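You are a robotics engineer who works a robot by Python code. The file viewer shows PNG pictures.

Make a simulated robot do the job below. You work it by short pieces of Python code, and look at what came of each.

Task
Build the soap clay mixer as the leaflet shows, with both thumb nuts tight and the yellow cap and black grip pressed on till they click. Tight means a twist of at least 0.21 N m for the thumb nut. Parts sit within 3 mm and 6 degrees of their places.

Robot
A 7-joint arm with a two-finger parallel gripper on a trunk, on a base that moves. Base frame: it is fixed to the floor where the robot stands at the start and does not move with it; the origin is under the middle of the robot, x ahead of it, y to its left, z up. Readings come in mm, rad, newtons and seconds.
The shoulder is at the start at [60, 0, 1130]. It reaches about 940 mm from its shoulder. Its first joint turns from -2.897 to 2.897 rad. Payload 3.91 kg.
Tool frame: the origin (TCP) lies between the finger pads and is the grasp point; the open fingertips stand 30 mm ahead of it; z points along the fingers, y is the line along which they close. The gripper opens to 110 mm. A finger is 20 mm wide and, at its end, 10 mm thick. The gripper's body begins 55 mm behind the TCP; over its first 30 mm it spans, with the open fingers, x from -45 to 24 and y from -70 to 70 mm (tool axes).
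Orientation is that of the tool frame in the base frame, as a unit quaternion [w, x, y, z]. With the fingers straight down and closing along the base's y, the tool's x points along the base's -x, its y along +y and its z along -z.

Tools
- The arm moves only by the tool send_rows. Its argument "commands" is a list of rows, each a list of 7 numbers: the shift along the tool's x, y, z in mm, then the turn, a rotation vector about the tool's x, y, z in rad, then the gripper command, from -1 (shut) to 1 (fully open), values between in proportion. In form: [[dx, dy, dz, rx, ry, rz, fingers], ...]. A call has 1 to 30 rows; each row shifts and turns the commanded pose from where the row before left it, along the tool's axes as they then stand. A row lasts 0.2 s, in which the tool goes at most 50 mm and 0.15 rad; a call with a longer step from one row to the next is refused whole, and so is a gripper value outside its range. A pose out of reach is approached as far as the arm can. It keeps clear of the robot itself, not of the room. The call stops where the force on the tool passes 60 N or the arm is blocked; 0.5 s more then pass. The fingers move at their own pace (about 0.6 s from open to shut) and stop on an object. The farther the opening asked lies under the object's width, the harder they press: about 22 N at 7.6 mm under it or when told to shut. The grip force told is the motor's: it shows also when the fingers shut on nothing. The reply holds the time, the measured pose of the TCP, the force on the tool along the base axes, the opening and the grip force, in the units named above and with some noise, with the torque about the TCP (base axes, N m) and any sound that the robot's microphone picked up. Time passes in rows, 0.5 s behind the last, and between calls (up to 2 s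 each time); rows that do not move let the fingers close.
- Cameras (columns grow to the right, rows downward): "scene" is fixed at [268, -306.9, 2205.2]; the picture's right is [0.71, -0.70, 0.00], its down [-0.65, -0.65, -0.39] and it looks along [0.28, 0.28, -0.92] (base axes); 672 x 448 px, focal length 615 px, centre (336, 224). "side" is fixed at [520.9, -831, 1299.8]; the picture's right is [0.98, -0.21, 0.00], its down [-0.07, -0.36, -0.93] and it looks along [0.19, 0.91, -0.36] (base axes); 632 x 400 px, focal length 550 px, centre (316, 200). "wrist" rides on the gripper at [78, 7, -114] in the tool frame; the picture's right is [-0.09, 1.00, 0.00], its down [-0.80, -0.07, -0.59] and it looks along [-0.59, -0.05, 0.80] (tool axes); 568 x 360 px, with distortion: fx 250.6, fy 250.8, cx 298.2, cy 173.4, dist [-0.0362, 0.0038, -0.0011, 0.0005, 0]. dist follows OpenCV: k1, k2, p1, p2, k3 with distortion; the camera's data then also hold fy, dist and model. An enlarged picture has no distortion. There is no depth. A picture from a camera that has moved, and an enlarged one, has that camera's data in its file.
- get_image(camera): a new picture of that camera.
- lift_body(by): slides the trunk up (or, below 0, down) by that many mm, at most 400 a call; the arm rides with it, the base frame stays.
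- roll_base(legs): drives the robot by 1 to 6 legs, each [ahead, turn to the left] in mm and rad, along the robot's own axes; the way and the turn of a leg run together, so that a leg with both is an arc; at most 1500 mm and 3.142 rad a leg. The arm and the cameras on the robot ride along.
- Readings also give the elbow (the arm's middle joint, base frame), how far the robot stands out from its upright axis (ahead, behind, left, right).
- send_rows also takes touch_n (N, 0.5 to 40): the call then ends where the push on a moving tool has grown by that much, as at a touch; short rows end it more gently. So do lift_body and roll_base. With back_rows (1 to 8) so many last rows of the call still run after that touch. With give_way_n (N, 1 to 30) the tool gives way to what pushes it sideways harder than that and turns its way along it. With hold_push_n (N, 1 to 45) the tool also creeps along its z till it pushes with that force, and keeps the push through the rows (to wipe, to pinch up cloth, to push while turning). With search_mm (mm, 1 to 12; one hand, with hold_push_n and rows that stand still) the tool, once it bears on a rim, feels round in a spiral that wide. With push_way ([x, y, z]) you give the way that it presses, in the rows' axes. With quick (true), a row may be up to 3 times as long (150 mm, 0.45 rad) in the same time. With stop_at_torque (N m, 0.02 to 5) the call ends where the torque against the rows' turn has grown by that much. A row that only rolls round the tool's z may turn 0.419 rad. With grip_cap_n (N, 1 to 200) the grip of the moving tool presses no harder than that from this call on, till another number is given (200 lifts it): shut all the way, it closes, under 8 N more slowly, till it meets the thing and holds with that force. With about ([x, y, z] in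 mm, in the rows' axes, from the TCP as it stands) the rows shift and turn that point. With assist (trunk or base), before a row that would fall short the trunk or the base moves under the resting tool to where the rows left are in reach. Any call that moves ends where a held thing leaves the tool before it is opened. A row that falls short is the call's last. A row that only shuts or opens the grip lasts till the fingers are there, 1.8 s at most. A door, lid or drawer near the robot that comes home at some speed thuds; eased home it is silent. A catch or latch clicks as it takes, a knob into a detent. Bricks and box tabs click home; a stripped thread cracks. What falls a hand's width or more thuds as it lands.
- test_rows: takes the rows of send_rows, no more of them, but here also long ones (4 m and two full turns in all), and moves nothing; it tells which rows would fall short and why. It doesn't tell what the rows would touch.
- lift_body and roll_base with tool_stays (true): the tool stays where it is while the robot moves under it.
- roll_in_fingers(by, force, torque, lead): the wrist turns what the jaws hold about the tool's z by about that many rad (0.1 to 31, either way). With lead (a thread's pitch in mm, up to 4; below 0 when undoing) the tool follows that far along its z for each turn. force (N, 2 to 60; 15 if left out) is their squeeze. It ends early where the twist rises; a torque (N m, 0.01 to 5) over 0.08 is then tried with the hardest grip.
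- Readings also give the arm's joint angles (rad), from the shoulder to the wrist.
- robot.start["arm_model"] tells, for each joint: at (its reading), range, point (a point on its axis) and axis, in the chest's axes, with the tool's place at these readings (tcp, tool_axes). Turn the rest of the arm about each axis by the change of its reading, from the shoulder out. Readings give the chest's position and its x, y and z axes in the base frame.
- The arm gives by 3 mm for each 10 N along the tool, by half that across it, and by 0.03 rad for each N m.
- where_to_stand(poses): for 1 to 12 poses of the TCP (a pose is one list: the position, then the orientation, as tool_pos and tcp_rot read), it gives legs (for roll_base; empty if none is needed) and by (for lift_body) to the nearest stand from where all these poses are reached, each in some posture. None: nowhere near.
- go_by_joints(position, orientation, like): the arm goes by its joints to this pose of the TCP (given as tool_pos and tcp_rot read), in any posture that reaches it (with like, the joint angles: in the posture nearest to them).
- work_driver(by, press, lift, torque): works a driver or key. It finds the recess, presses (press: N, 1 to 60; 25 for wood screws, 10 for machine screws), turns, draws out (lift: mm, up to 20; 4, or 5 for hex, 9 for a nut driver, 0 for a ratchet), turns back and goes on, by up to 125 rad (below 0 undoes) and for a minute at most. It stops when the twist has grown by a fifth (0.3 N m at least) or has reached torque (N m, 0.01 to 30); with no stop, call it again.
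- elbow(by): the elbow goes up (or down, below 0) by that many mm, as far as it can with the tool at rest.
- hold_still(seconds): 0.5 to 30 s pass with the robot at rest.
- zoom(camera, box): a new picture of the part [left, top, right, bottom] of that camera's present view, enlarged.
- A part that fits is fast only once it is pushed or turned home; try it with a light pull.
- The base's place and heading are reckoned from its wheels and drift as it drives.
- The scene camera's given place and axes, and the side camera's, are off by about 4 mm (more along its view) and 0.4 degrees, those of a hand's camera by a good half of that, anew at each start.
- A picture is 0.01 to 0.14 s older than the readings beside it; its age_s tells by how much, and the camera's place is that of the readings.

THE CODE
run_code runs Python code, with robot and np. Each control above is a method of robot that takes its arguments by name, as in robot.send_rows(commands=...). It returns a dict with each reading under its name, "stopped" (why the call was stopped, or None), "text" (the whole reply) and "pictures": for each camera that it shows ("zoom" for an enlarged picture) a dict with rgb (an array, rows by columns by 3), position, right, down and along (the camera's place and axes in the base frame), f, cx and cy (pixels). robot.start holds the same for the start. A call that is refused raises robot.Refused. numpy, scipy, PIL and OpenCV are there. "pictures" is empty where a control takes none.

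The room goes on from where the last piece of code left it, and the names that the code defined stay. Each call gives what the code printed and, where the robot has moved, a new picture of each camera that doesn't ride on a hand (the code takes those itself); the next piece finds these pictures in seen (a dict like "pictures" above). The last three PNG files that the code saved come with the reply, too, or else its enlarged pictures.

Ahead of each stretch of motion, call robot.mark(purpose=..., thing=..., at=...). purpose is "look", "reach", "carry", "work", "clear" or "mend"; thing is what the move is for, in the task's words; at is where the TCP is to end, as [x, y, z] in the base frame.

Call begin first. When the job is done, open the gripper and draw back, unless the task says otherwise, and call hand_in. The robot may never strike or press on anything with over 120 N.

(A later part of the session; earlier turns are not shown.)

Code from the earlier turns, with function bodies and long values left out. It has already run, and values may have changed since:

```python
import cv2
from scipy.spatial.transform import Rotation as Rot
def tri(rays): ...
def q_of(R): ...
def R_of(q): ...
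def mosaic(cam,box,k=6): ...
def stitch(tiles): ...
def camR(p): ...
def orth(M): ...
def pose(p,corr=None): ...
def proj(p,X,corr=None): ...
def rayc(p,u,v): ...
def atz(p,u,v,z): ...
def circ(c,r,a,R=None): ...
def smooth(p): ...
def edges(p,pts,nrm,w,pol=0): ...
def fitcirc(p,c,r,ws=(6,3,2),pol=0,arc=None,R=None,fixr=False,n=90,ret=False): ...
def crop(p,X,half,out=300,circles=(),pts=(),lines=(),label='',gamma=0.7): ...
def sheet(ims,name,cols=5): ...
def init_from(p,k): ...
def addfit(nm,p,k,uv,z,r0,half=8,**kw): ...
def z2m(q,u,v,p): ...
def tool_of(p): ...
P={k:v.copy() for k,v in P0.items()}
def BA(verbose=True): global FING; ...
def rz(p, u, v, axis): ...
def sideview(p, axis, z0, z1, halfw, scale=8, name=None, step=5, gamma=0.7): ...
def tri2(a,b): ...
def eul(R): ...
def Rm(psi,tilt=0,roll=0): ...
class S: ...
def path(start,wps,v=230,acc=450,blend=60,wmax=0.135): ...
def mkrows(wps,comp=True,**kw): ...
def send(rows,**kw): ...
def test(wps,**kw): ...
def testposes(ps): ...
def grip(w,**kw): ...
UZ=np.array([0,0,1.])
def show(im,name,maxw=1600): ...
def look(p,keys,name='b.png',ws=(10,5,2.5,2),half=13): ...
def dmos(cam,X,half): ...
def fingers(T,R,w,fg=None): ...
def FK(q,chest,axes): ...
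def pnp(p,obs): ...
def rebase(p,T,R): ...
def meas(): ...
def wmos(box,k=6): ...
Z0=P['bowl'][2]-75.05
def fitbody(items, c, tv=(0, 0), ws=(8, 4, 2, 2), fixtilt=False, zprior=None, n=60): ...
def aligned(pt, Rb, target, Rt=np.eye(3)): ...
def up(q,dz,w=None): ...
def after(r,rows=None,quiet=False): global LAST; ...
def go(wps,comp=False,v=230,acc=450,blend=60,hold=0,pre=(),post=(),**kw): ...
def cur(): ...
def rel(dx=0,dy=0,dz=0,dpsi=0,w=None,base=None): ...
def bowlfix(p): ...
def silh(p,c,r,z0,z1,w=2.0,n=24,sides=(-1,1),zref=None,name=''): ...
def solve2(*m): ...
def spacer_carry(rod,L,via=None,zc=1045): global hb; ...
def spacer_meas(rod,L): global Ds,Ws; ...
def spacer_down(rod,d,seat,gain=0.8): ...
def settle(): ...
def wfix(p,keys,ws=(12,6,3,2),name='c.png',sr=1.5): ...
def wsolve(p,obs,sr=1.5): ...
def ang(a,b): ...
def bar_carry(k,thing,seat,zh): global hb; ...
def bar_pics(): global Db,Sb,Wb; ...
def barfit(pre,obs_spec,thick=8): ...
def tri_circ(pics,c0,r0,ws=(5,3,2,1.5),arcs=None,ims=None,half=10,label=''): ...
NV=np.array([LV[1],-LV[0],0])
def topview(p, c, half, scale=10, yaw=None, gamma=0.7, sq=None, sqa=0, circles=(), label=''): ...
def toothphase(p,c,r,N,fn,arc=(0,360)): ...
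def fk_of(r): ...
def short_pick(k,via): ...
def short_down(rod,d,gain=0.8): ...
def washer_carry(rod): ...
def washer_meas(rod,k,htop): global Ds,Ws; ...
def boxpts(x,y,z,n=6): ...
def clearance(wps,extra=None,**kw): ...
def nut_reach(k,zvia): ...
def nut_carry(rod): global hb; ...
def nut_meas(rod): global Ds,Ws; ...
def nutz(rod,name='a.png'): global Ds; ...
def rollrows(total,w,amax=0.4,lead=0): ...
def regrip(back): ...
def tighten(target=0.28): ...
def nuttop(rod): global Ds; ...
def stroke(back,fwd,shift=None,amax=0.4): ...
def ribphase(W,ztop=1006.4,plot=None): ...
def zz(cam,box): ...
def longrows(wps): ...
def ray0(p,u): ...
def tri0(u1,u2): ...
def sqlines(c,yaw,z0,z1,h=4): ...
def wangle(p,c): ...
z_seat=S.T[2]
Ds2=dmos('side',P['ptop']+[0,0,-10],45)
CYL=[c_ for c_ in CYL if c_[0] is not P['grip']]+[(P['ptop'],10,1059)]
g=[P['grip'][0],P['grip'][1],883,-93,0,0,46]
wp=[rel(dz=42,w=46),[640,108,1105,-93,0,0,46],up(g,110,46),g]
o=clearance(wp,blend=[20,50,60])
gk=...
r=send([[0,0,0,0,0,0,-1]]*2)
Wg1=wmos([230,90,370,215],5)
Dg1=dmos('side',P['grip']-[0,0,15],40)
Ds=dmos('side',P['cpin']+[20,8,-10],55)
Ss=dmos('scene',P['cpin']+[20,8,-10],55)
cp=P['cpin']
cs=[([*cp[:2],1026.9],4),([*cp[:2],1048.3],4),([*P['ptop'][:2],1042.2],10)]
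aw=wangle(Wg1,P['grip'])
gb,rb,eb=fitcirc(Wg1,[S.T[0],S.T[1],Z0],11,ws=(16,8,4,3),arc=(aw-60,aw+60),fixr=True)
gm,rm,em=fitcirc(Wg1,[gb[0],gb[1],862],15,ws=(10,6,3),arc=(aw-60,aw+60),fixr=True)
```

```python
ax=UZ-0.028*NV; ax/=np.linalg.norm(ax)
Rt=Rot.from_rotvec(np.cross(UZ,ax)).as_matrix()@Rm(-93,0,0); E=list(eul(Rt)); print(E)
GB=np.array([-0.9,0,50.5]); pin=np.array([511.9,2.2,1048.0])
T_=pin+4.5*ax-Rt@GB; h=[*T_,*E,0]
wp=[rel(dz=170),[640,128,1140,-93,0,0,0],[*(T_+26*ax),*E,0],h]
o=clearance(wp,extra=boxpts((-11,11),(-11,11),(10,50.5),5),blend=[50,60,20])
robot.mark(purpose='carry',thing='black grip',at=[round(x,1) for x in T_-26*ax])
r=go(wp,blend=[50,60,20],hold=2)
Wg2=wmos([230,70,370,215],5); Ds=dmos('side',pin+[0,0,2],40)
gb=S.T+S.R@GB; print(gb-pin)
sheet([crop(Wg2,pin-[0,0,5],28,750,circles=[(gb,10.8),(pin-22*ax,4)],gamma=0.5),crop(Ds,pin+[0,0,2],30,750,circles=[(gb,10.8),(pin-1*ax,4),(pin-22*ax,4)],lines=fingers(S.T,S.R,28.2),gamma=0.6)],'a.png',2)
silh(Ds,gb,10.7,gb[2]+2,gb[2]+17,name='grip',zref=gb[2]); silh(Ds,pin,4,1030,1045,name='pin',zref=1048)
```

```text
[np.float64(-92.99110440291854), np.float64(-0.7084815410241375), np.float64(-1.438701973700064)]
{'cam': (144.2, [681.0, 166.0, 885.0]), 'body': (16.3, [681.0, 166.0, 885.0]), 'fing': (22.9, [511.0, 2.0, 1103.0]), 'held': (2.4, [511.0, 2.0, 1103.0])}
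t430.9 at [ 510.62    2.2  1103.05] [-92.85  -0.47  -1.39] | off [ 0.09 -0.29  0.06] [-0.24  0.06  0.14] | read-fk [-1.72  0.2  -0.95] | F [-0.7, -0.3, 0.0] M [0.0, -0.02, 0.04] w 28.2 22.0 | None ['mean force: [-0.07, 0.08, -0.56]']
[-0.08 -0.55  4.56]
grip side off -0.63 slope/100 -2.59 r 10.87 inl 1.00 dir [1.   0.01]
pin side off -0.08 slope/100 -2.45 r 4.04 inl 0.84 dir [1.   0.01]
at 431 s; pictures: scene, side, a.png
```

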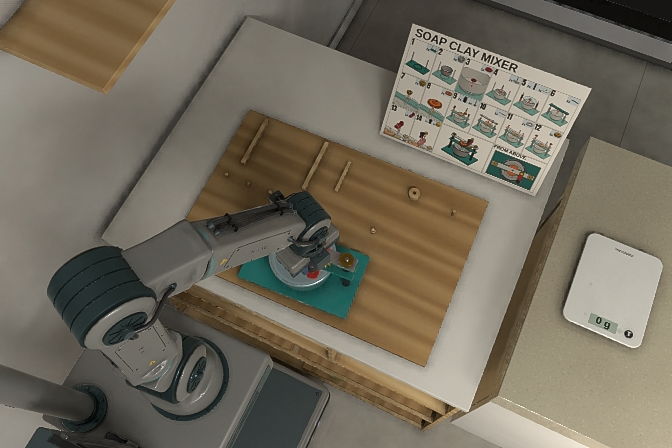

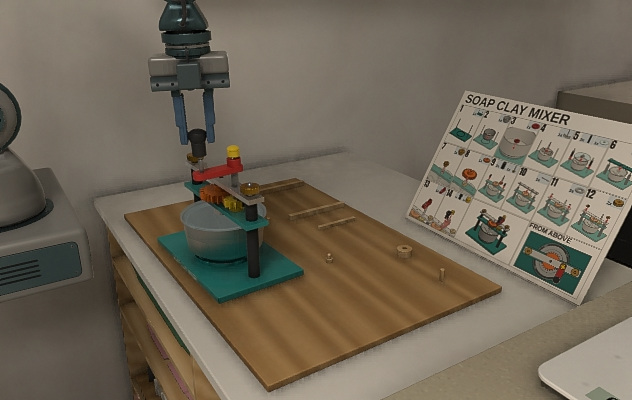

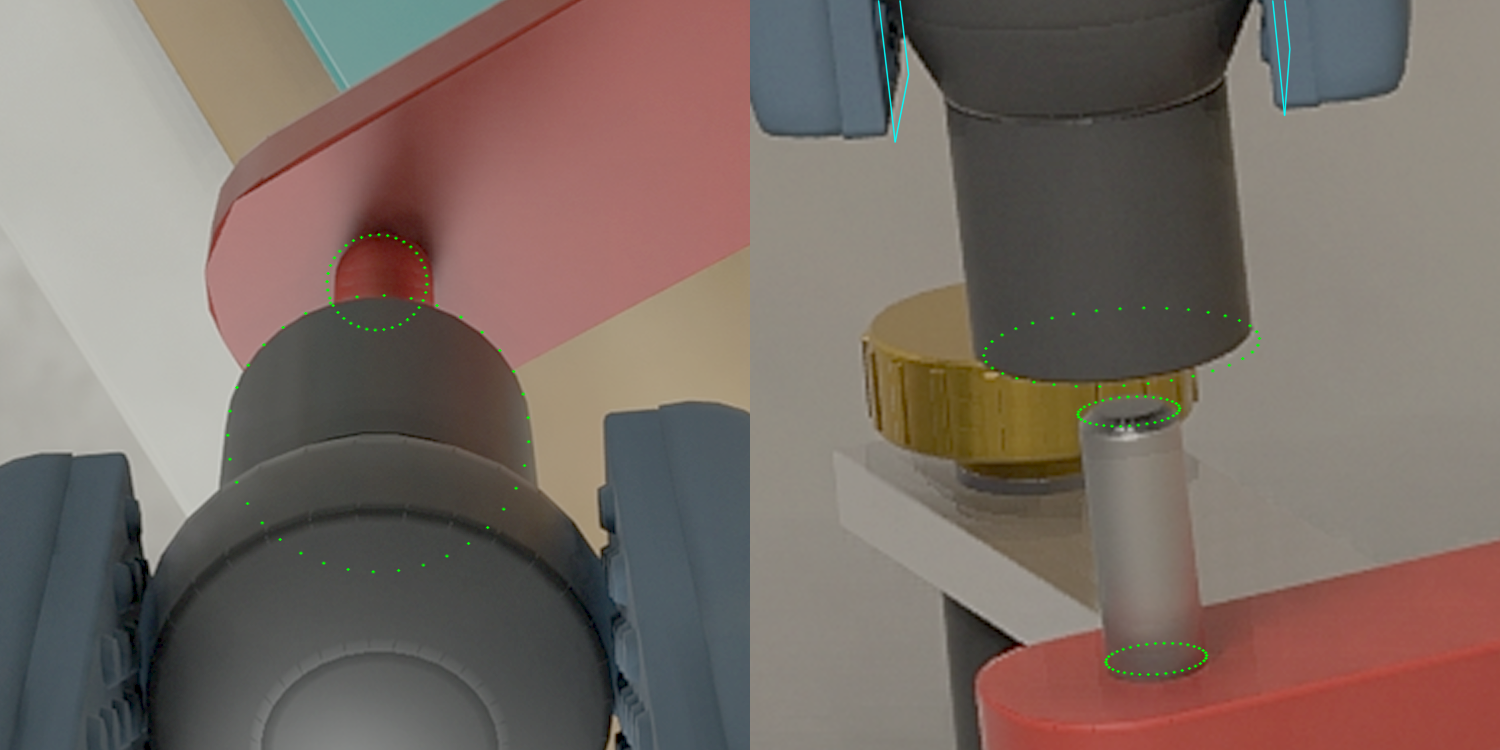

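```python
d=np.array([0.5,0.15,0])-4*ax; q=rel(*d); q2=rel(*(d-29*ax))
robot.mark(purpose='work',thing='black grip',at=[round(x,1) for x in S.cT+d-23*ax])
r=go([q,q2],v=16,acc=200,blend=1,touch_n=13)
print(r['text'])
Ds=dmos('side',pin+[15,5,-5],55)
show(crop(Ds,pin+[18,7,-5],52,1000,gamma=0.6),'a.png')
```

```text
t433.4 at [ 510.61    2.56 1075.25] [-93.03  -0.56  -1.73] | off [-1.29 -0.37  5.23] [-0.12 -0.29 -0.07] | read-fk [-0.31 -1.16 -1.65] | F [-3.5, -2.1, 10.6] M [-0.01, -0.15, -0.03] w 28.3 21.9 | None ['heard: snap']
t: 433.4
tool_pos: [510.3, 1.4, 1073.6]
tcp_rot: [0.008, 0.725, 0.689, 0.013]
ft_force: [-3.5, -2.1, 10.6]
moment: [-0.01, -0.15, -0.03]
grip_width: 28.3
grip_force: 21.9
joint angles: [-0.073, 0.026, -0.532, 2.368, 0.037, 0.723, 1.485]
elbow: [240.3, 31.8, 1508.6]
joints allow a turn about the tool's z of: [1.571, -4.363]
trunk travel left (down, up): [-574.0, 36.0]
robot x, y, heading: [139.4, 14.1, 0.346]
stands out: [406.0, 256.0, 258.0, 258.0]
chest position: [136.7, 13.1, 1129.8]
chest axes: [[0.9403, 0.3403, 0.001], [-0.3403, 0.9403, -0.0002], [-0.001, -0.0002, 1.0]]
heard: snap
at 433 s; pictures: scene, side, a.png
```

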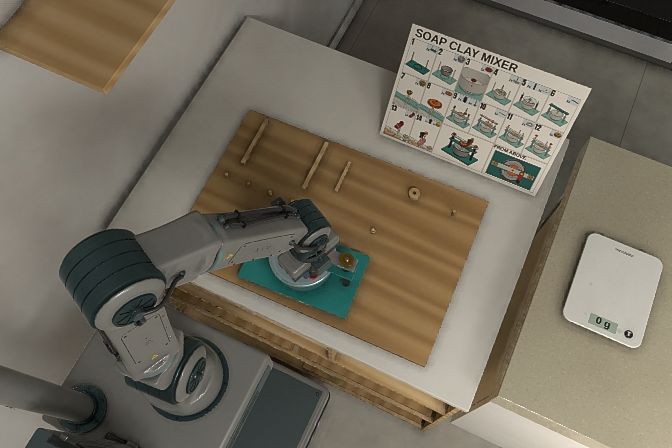

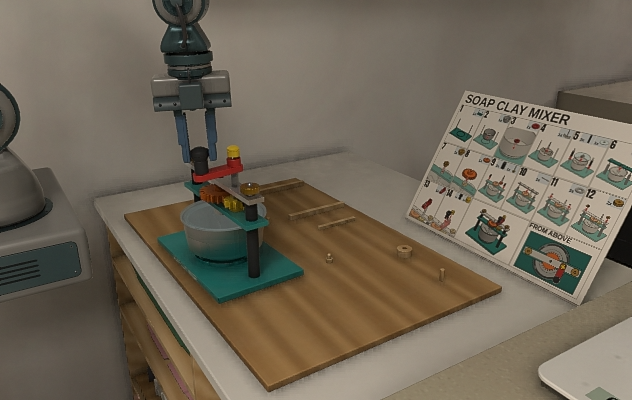

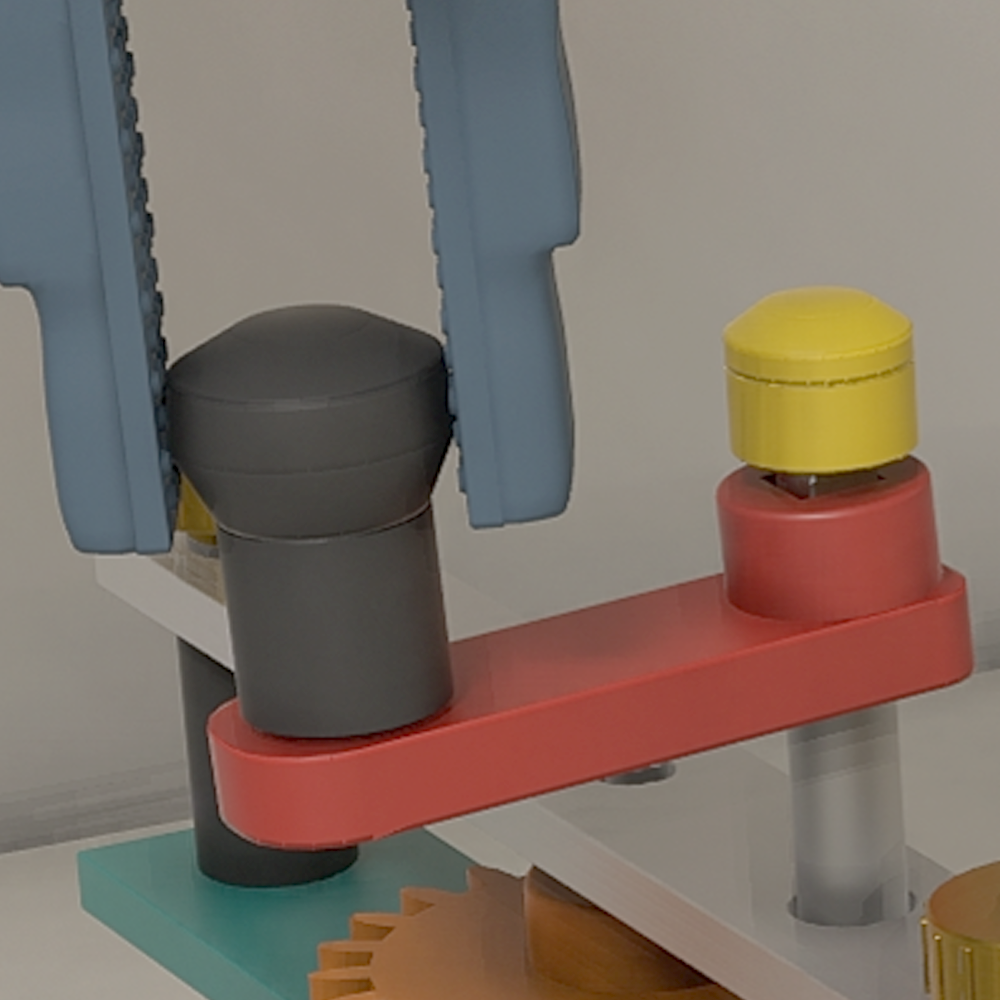

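```python
robot.mark(purpose='work',thing='black grip',at=[511.4,2.7,1079.5])
r=go([rel(-0.4,-0.1,9.5)],v=14,acc=100,hold=1)
Ds2=dmos('side',pin+[15,5,-5],55)
sheet([sideview(D_,pin+[20,8,0],1005,1080,45,8.5,step=5,gamma=0.6) for D_ in(Ds,Ds2)],'a.png',2)
```

```text
t434.7 at [ 511.07    2.63 1079.92] [-92.85  -0.4   -1.22] | off [-0.44 -0.2   0.4 ] [-0.25  0.22  0.12] | read-fk [-0.07 -0.33 -2.12] | F [-0.3, 0.4, -1.0] M [-0.02, 0.13, -0.02] w 28.2 21.8 | None []
at 435 s; pictures: scene, side, a.png
```

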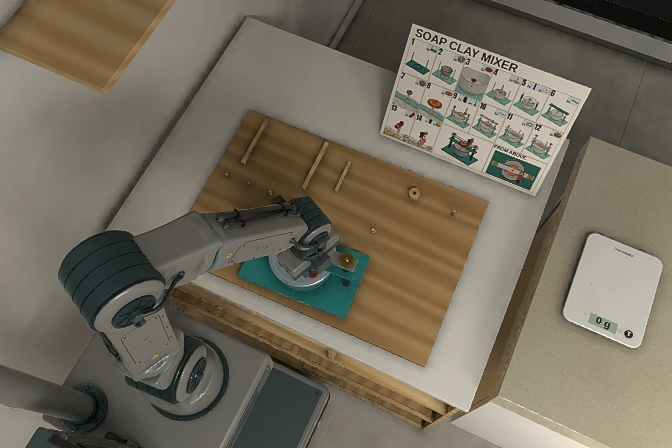

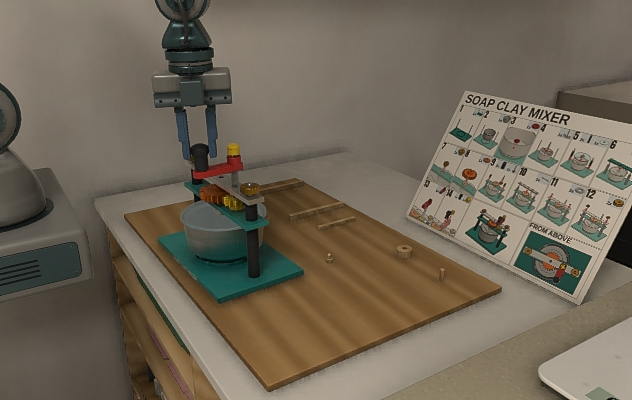

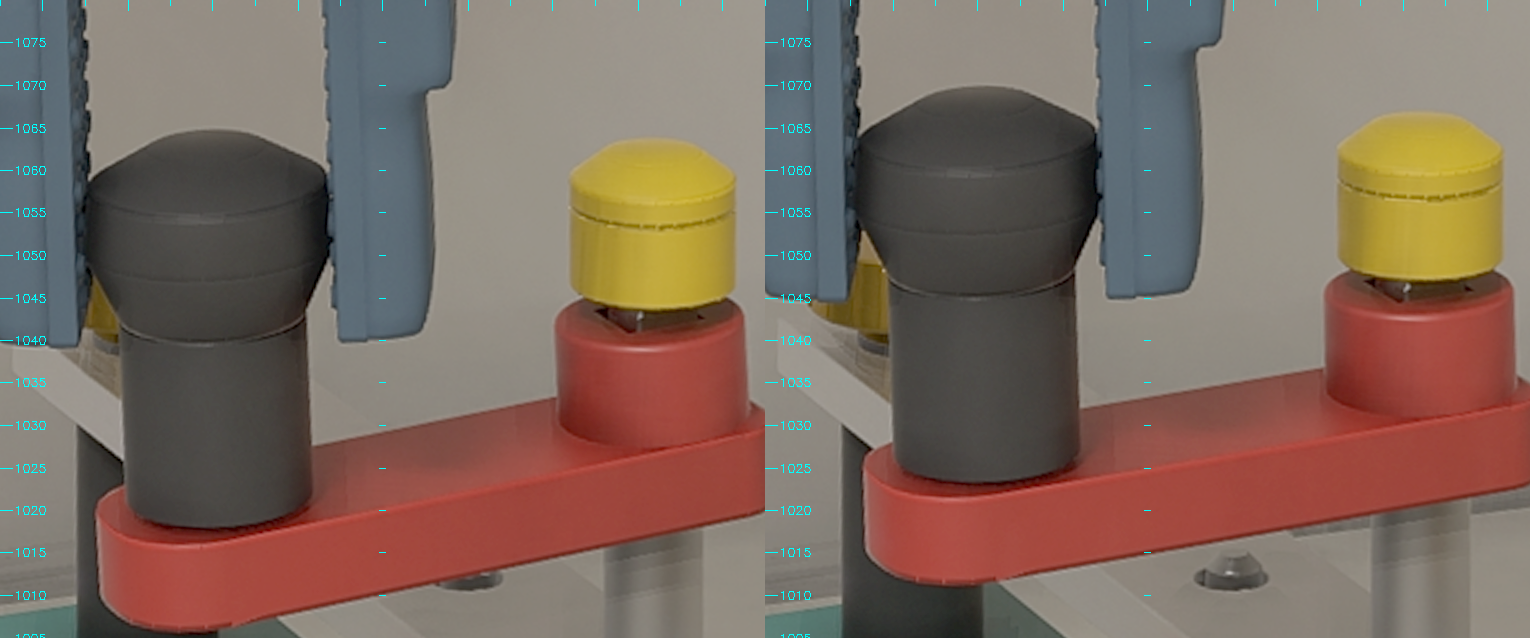

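```python
robot.mark(purpose='clear',thing='black grip',at=[470,-15,1200])
r=go([rel(0,0,-3.8)],v=14,acc=100,hold=1,post=[50])
if not r['stopped']:
    r=go([rel(dz=65,w=56),[470,-15,1200,-93,0,0,70]],blend=25,hold=1)
Cm=np.array([543,73,960.])
Df=dmos('side',Cm,150); Sf=dmos('scene',Cm,150)
show(crop(Df,Cm,150,1400,gamma=0.65),'a.png'); show(crop(Sf,Cm,160,1200,gamma=0.7),'b.png')
sideview(Df,P['ptop'],940,1075,75,10,'c.png',step=5,gamma=0.6); pass
```

```text
t436.0 at [ 511.23    2.59 1077.21] [-92.82  -0.46  -1.23] | off [-0.27 -0.24  1.49] [-0.19  0.21  0.15] | read-fk [ 0.37 -0.29 -0.71] | F [1.0, 0.3, 0.8] M [0.03, -0.01, 0.0] w 50.2 0.1 | None ['mean force: [-0.6, -0.47, 0.24]']
t438.0 at [ 470.6   -14.85 1201.32] [-92.79   0.07  -0.05] | off [0.6  0.15 1.32] [-0.07 -0.05  0.21] | read-fk [ 0.2  -0.85 -1.22] | F [0.9, 0.4, -0.4] M [0.04, -0.03, 0.0] w 69.4 0.0 | None []
at 438 s; pictures: scene, side, a.png, b.png, c.png
```

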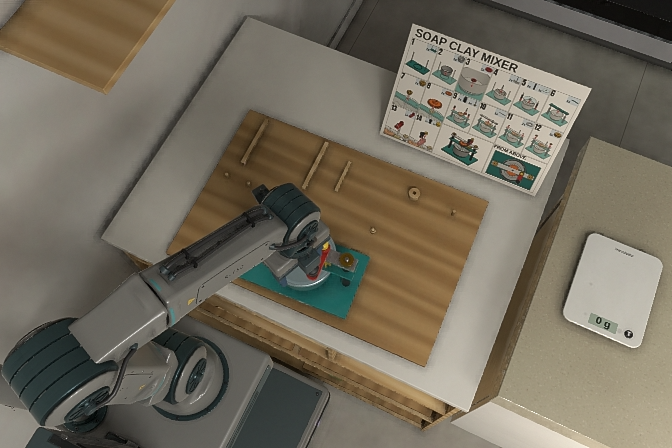

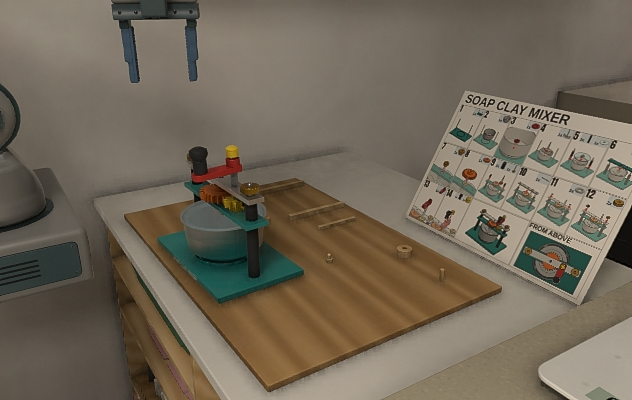

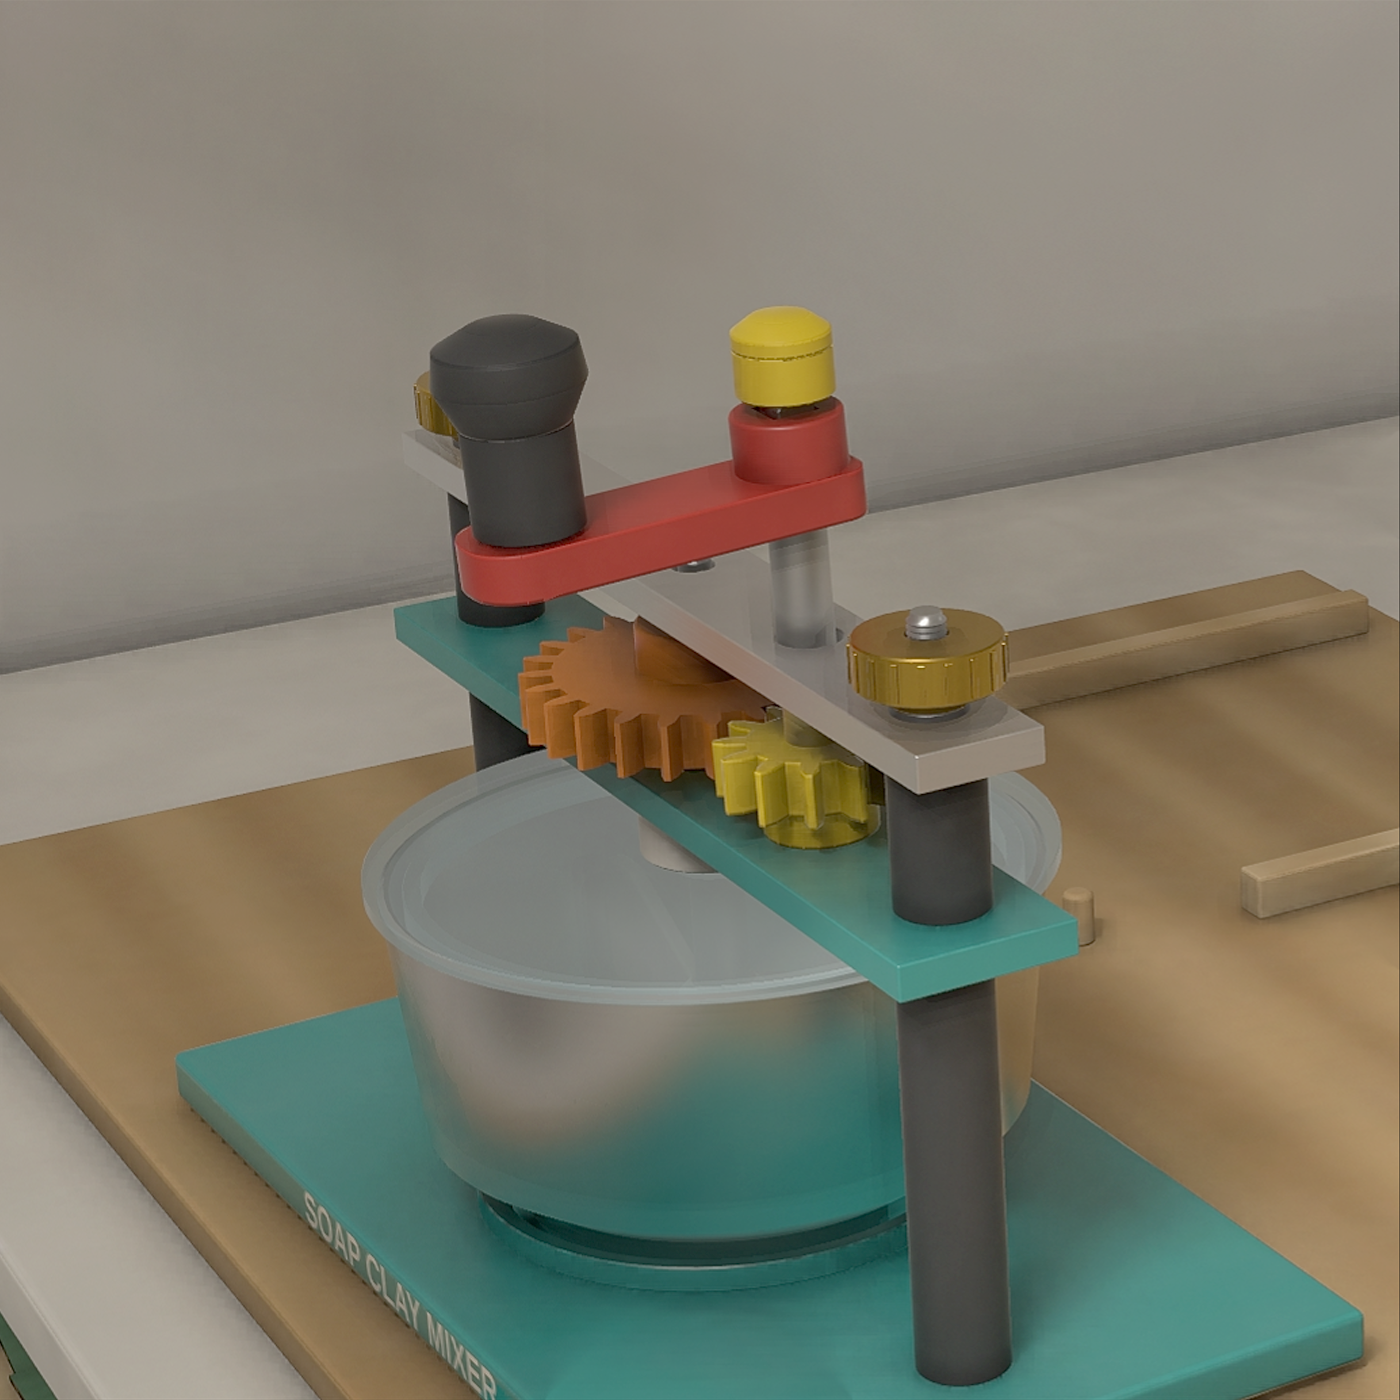

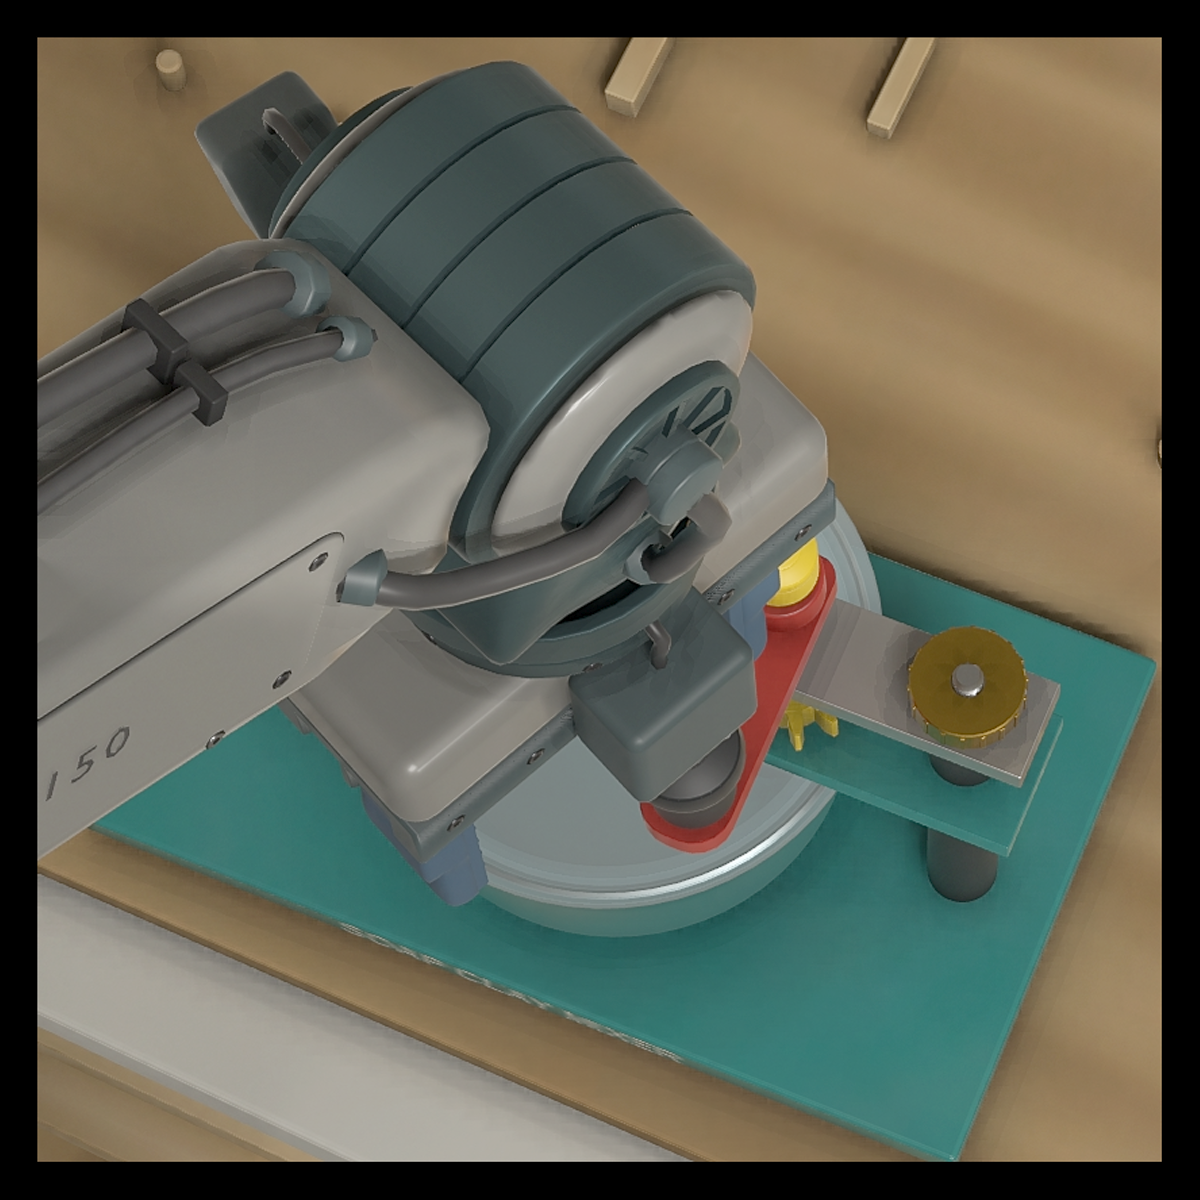

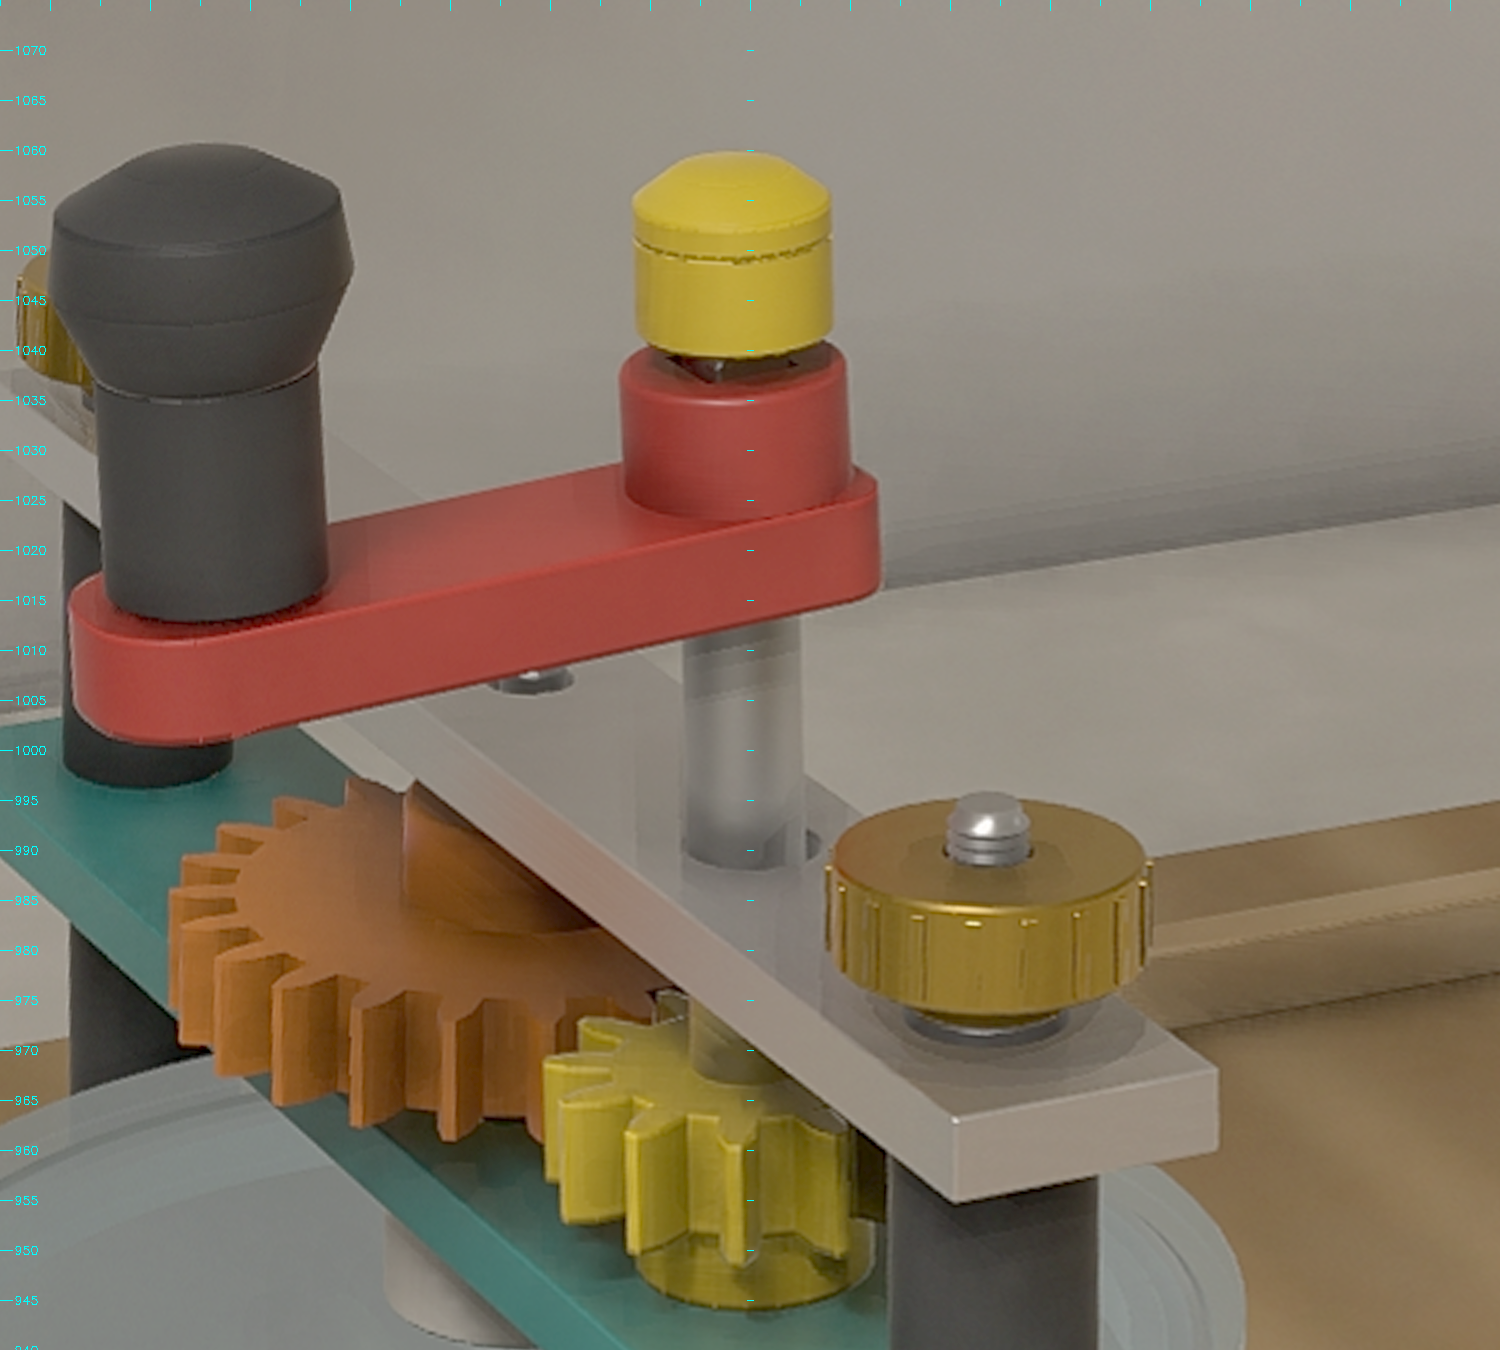

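```python
Wf=wmos([250,0,520,200],3)
show(topview(Wf,[545,45,1027],115,5,gamma=0.6),'a.png')
o1=silh(Df,[511,2,0],10.8,1029,1044,zref=1027,name='grip'); o2=silh(Df,P['ptop'],9.9,1044,1050,w=3,zref=1042,name='cap')
show(cv2.resize(zz('side',[120,130,520,400]),None,fx=2,fy=2,interpolation=cv2.INTER_CUBIC),'b.png')
```

```text
grip side off -0.06 slope/100 -4.77 r 10.89 inl 0.88 dir [1.   0.01]
cap side off -1.59 slope/100 -1.37 r 9.81 inl 1.00 dir [ 1.   -0.05]
at 438 s; pictures: a.png, b.png
```

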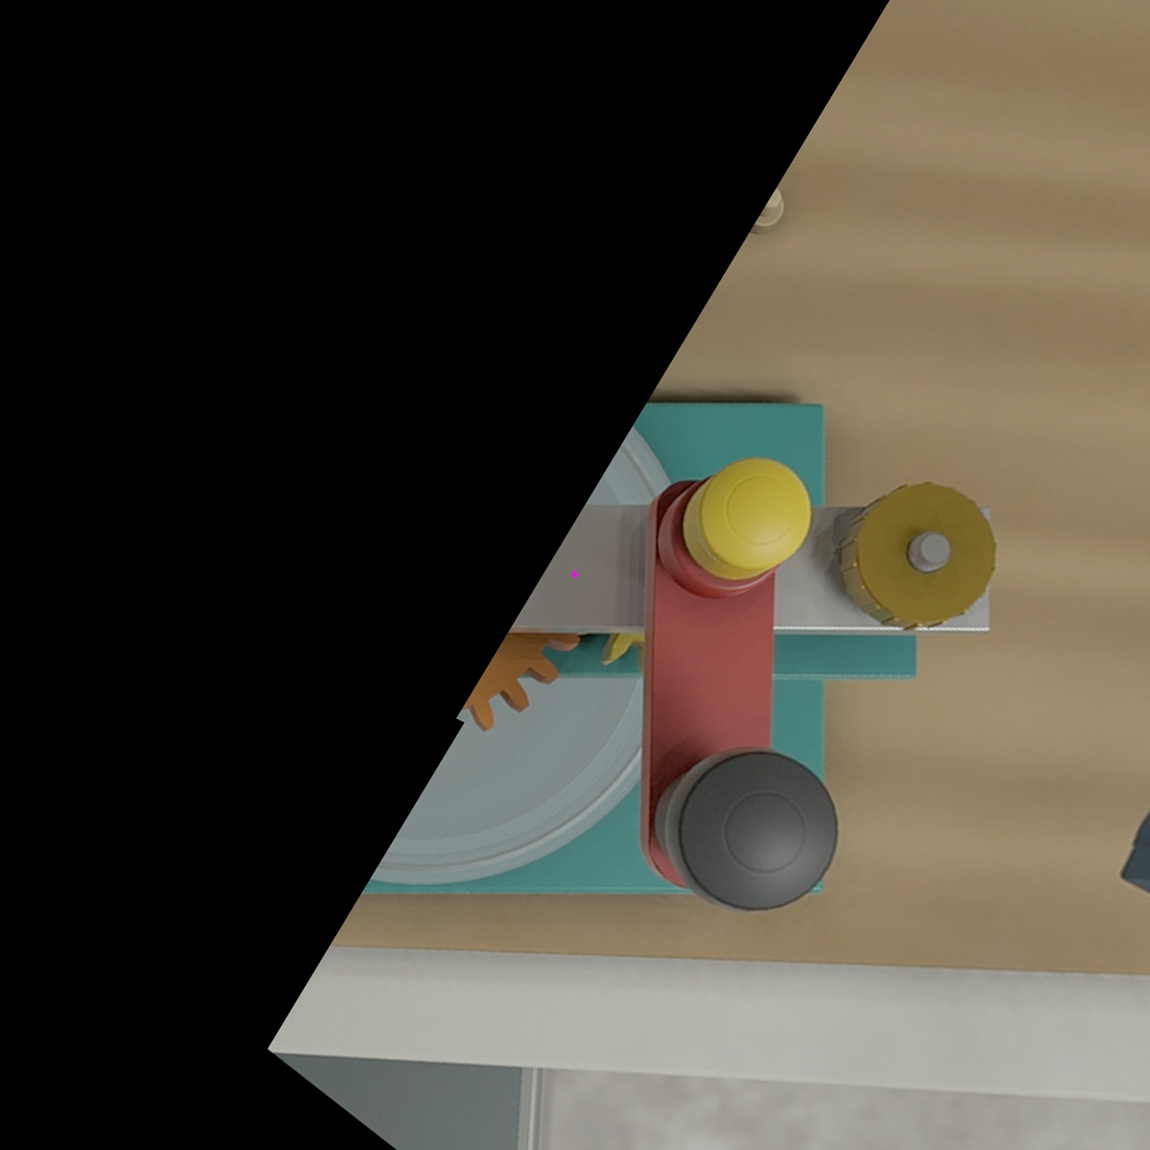

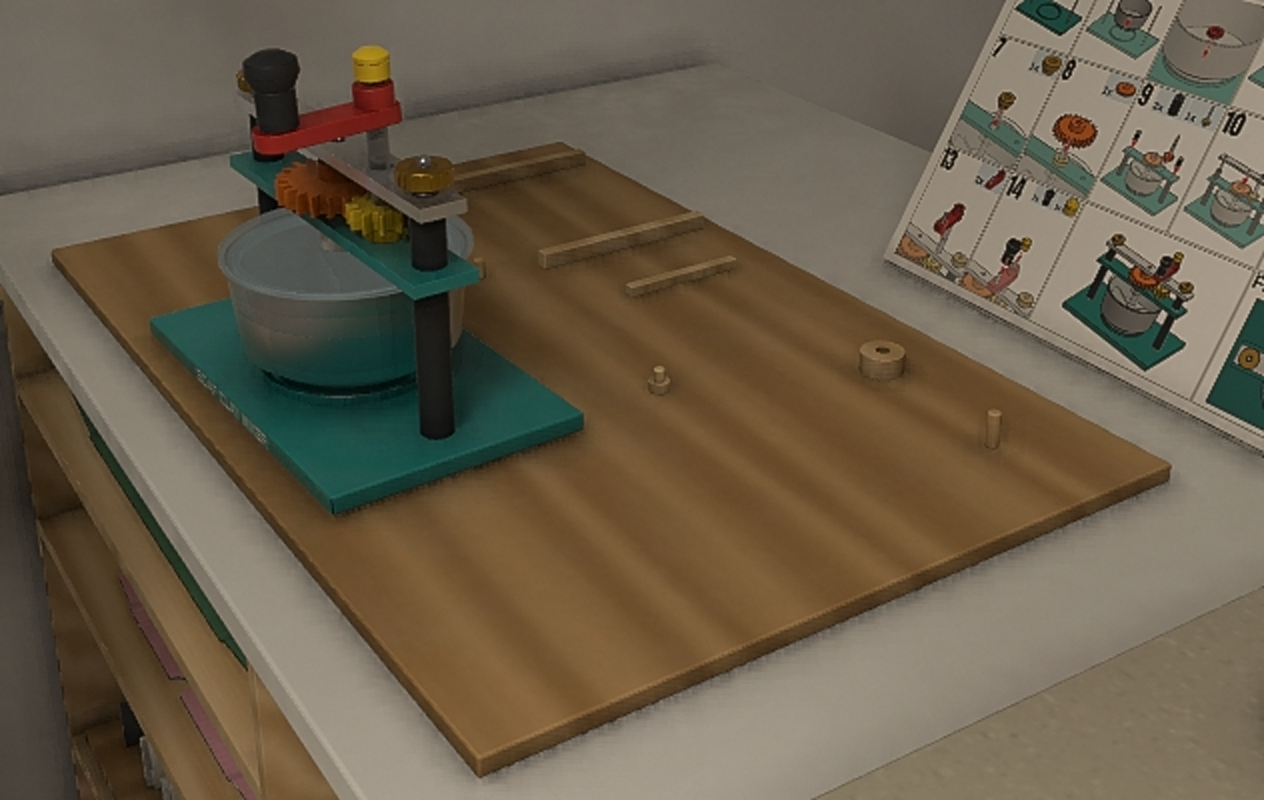

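Request:
hand_in()

```text
Handed in.
```

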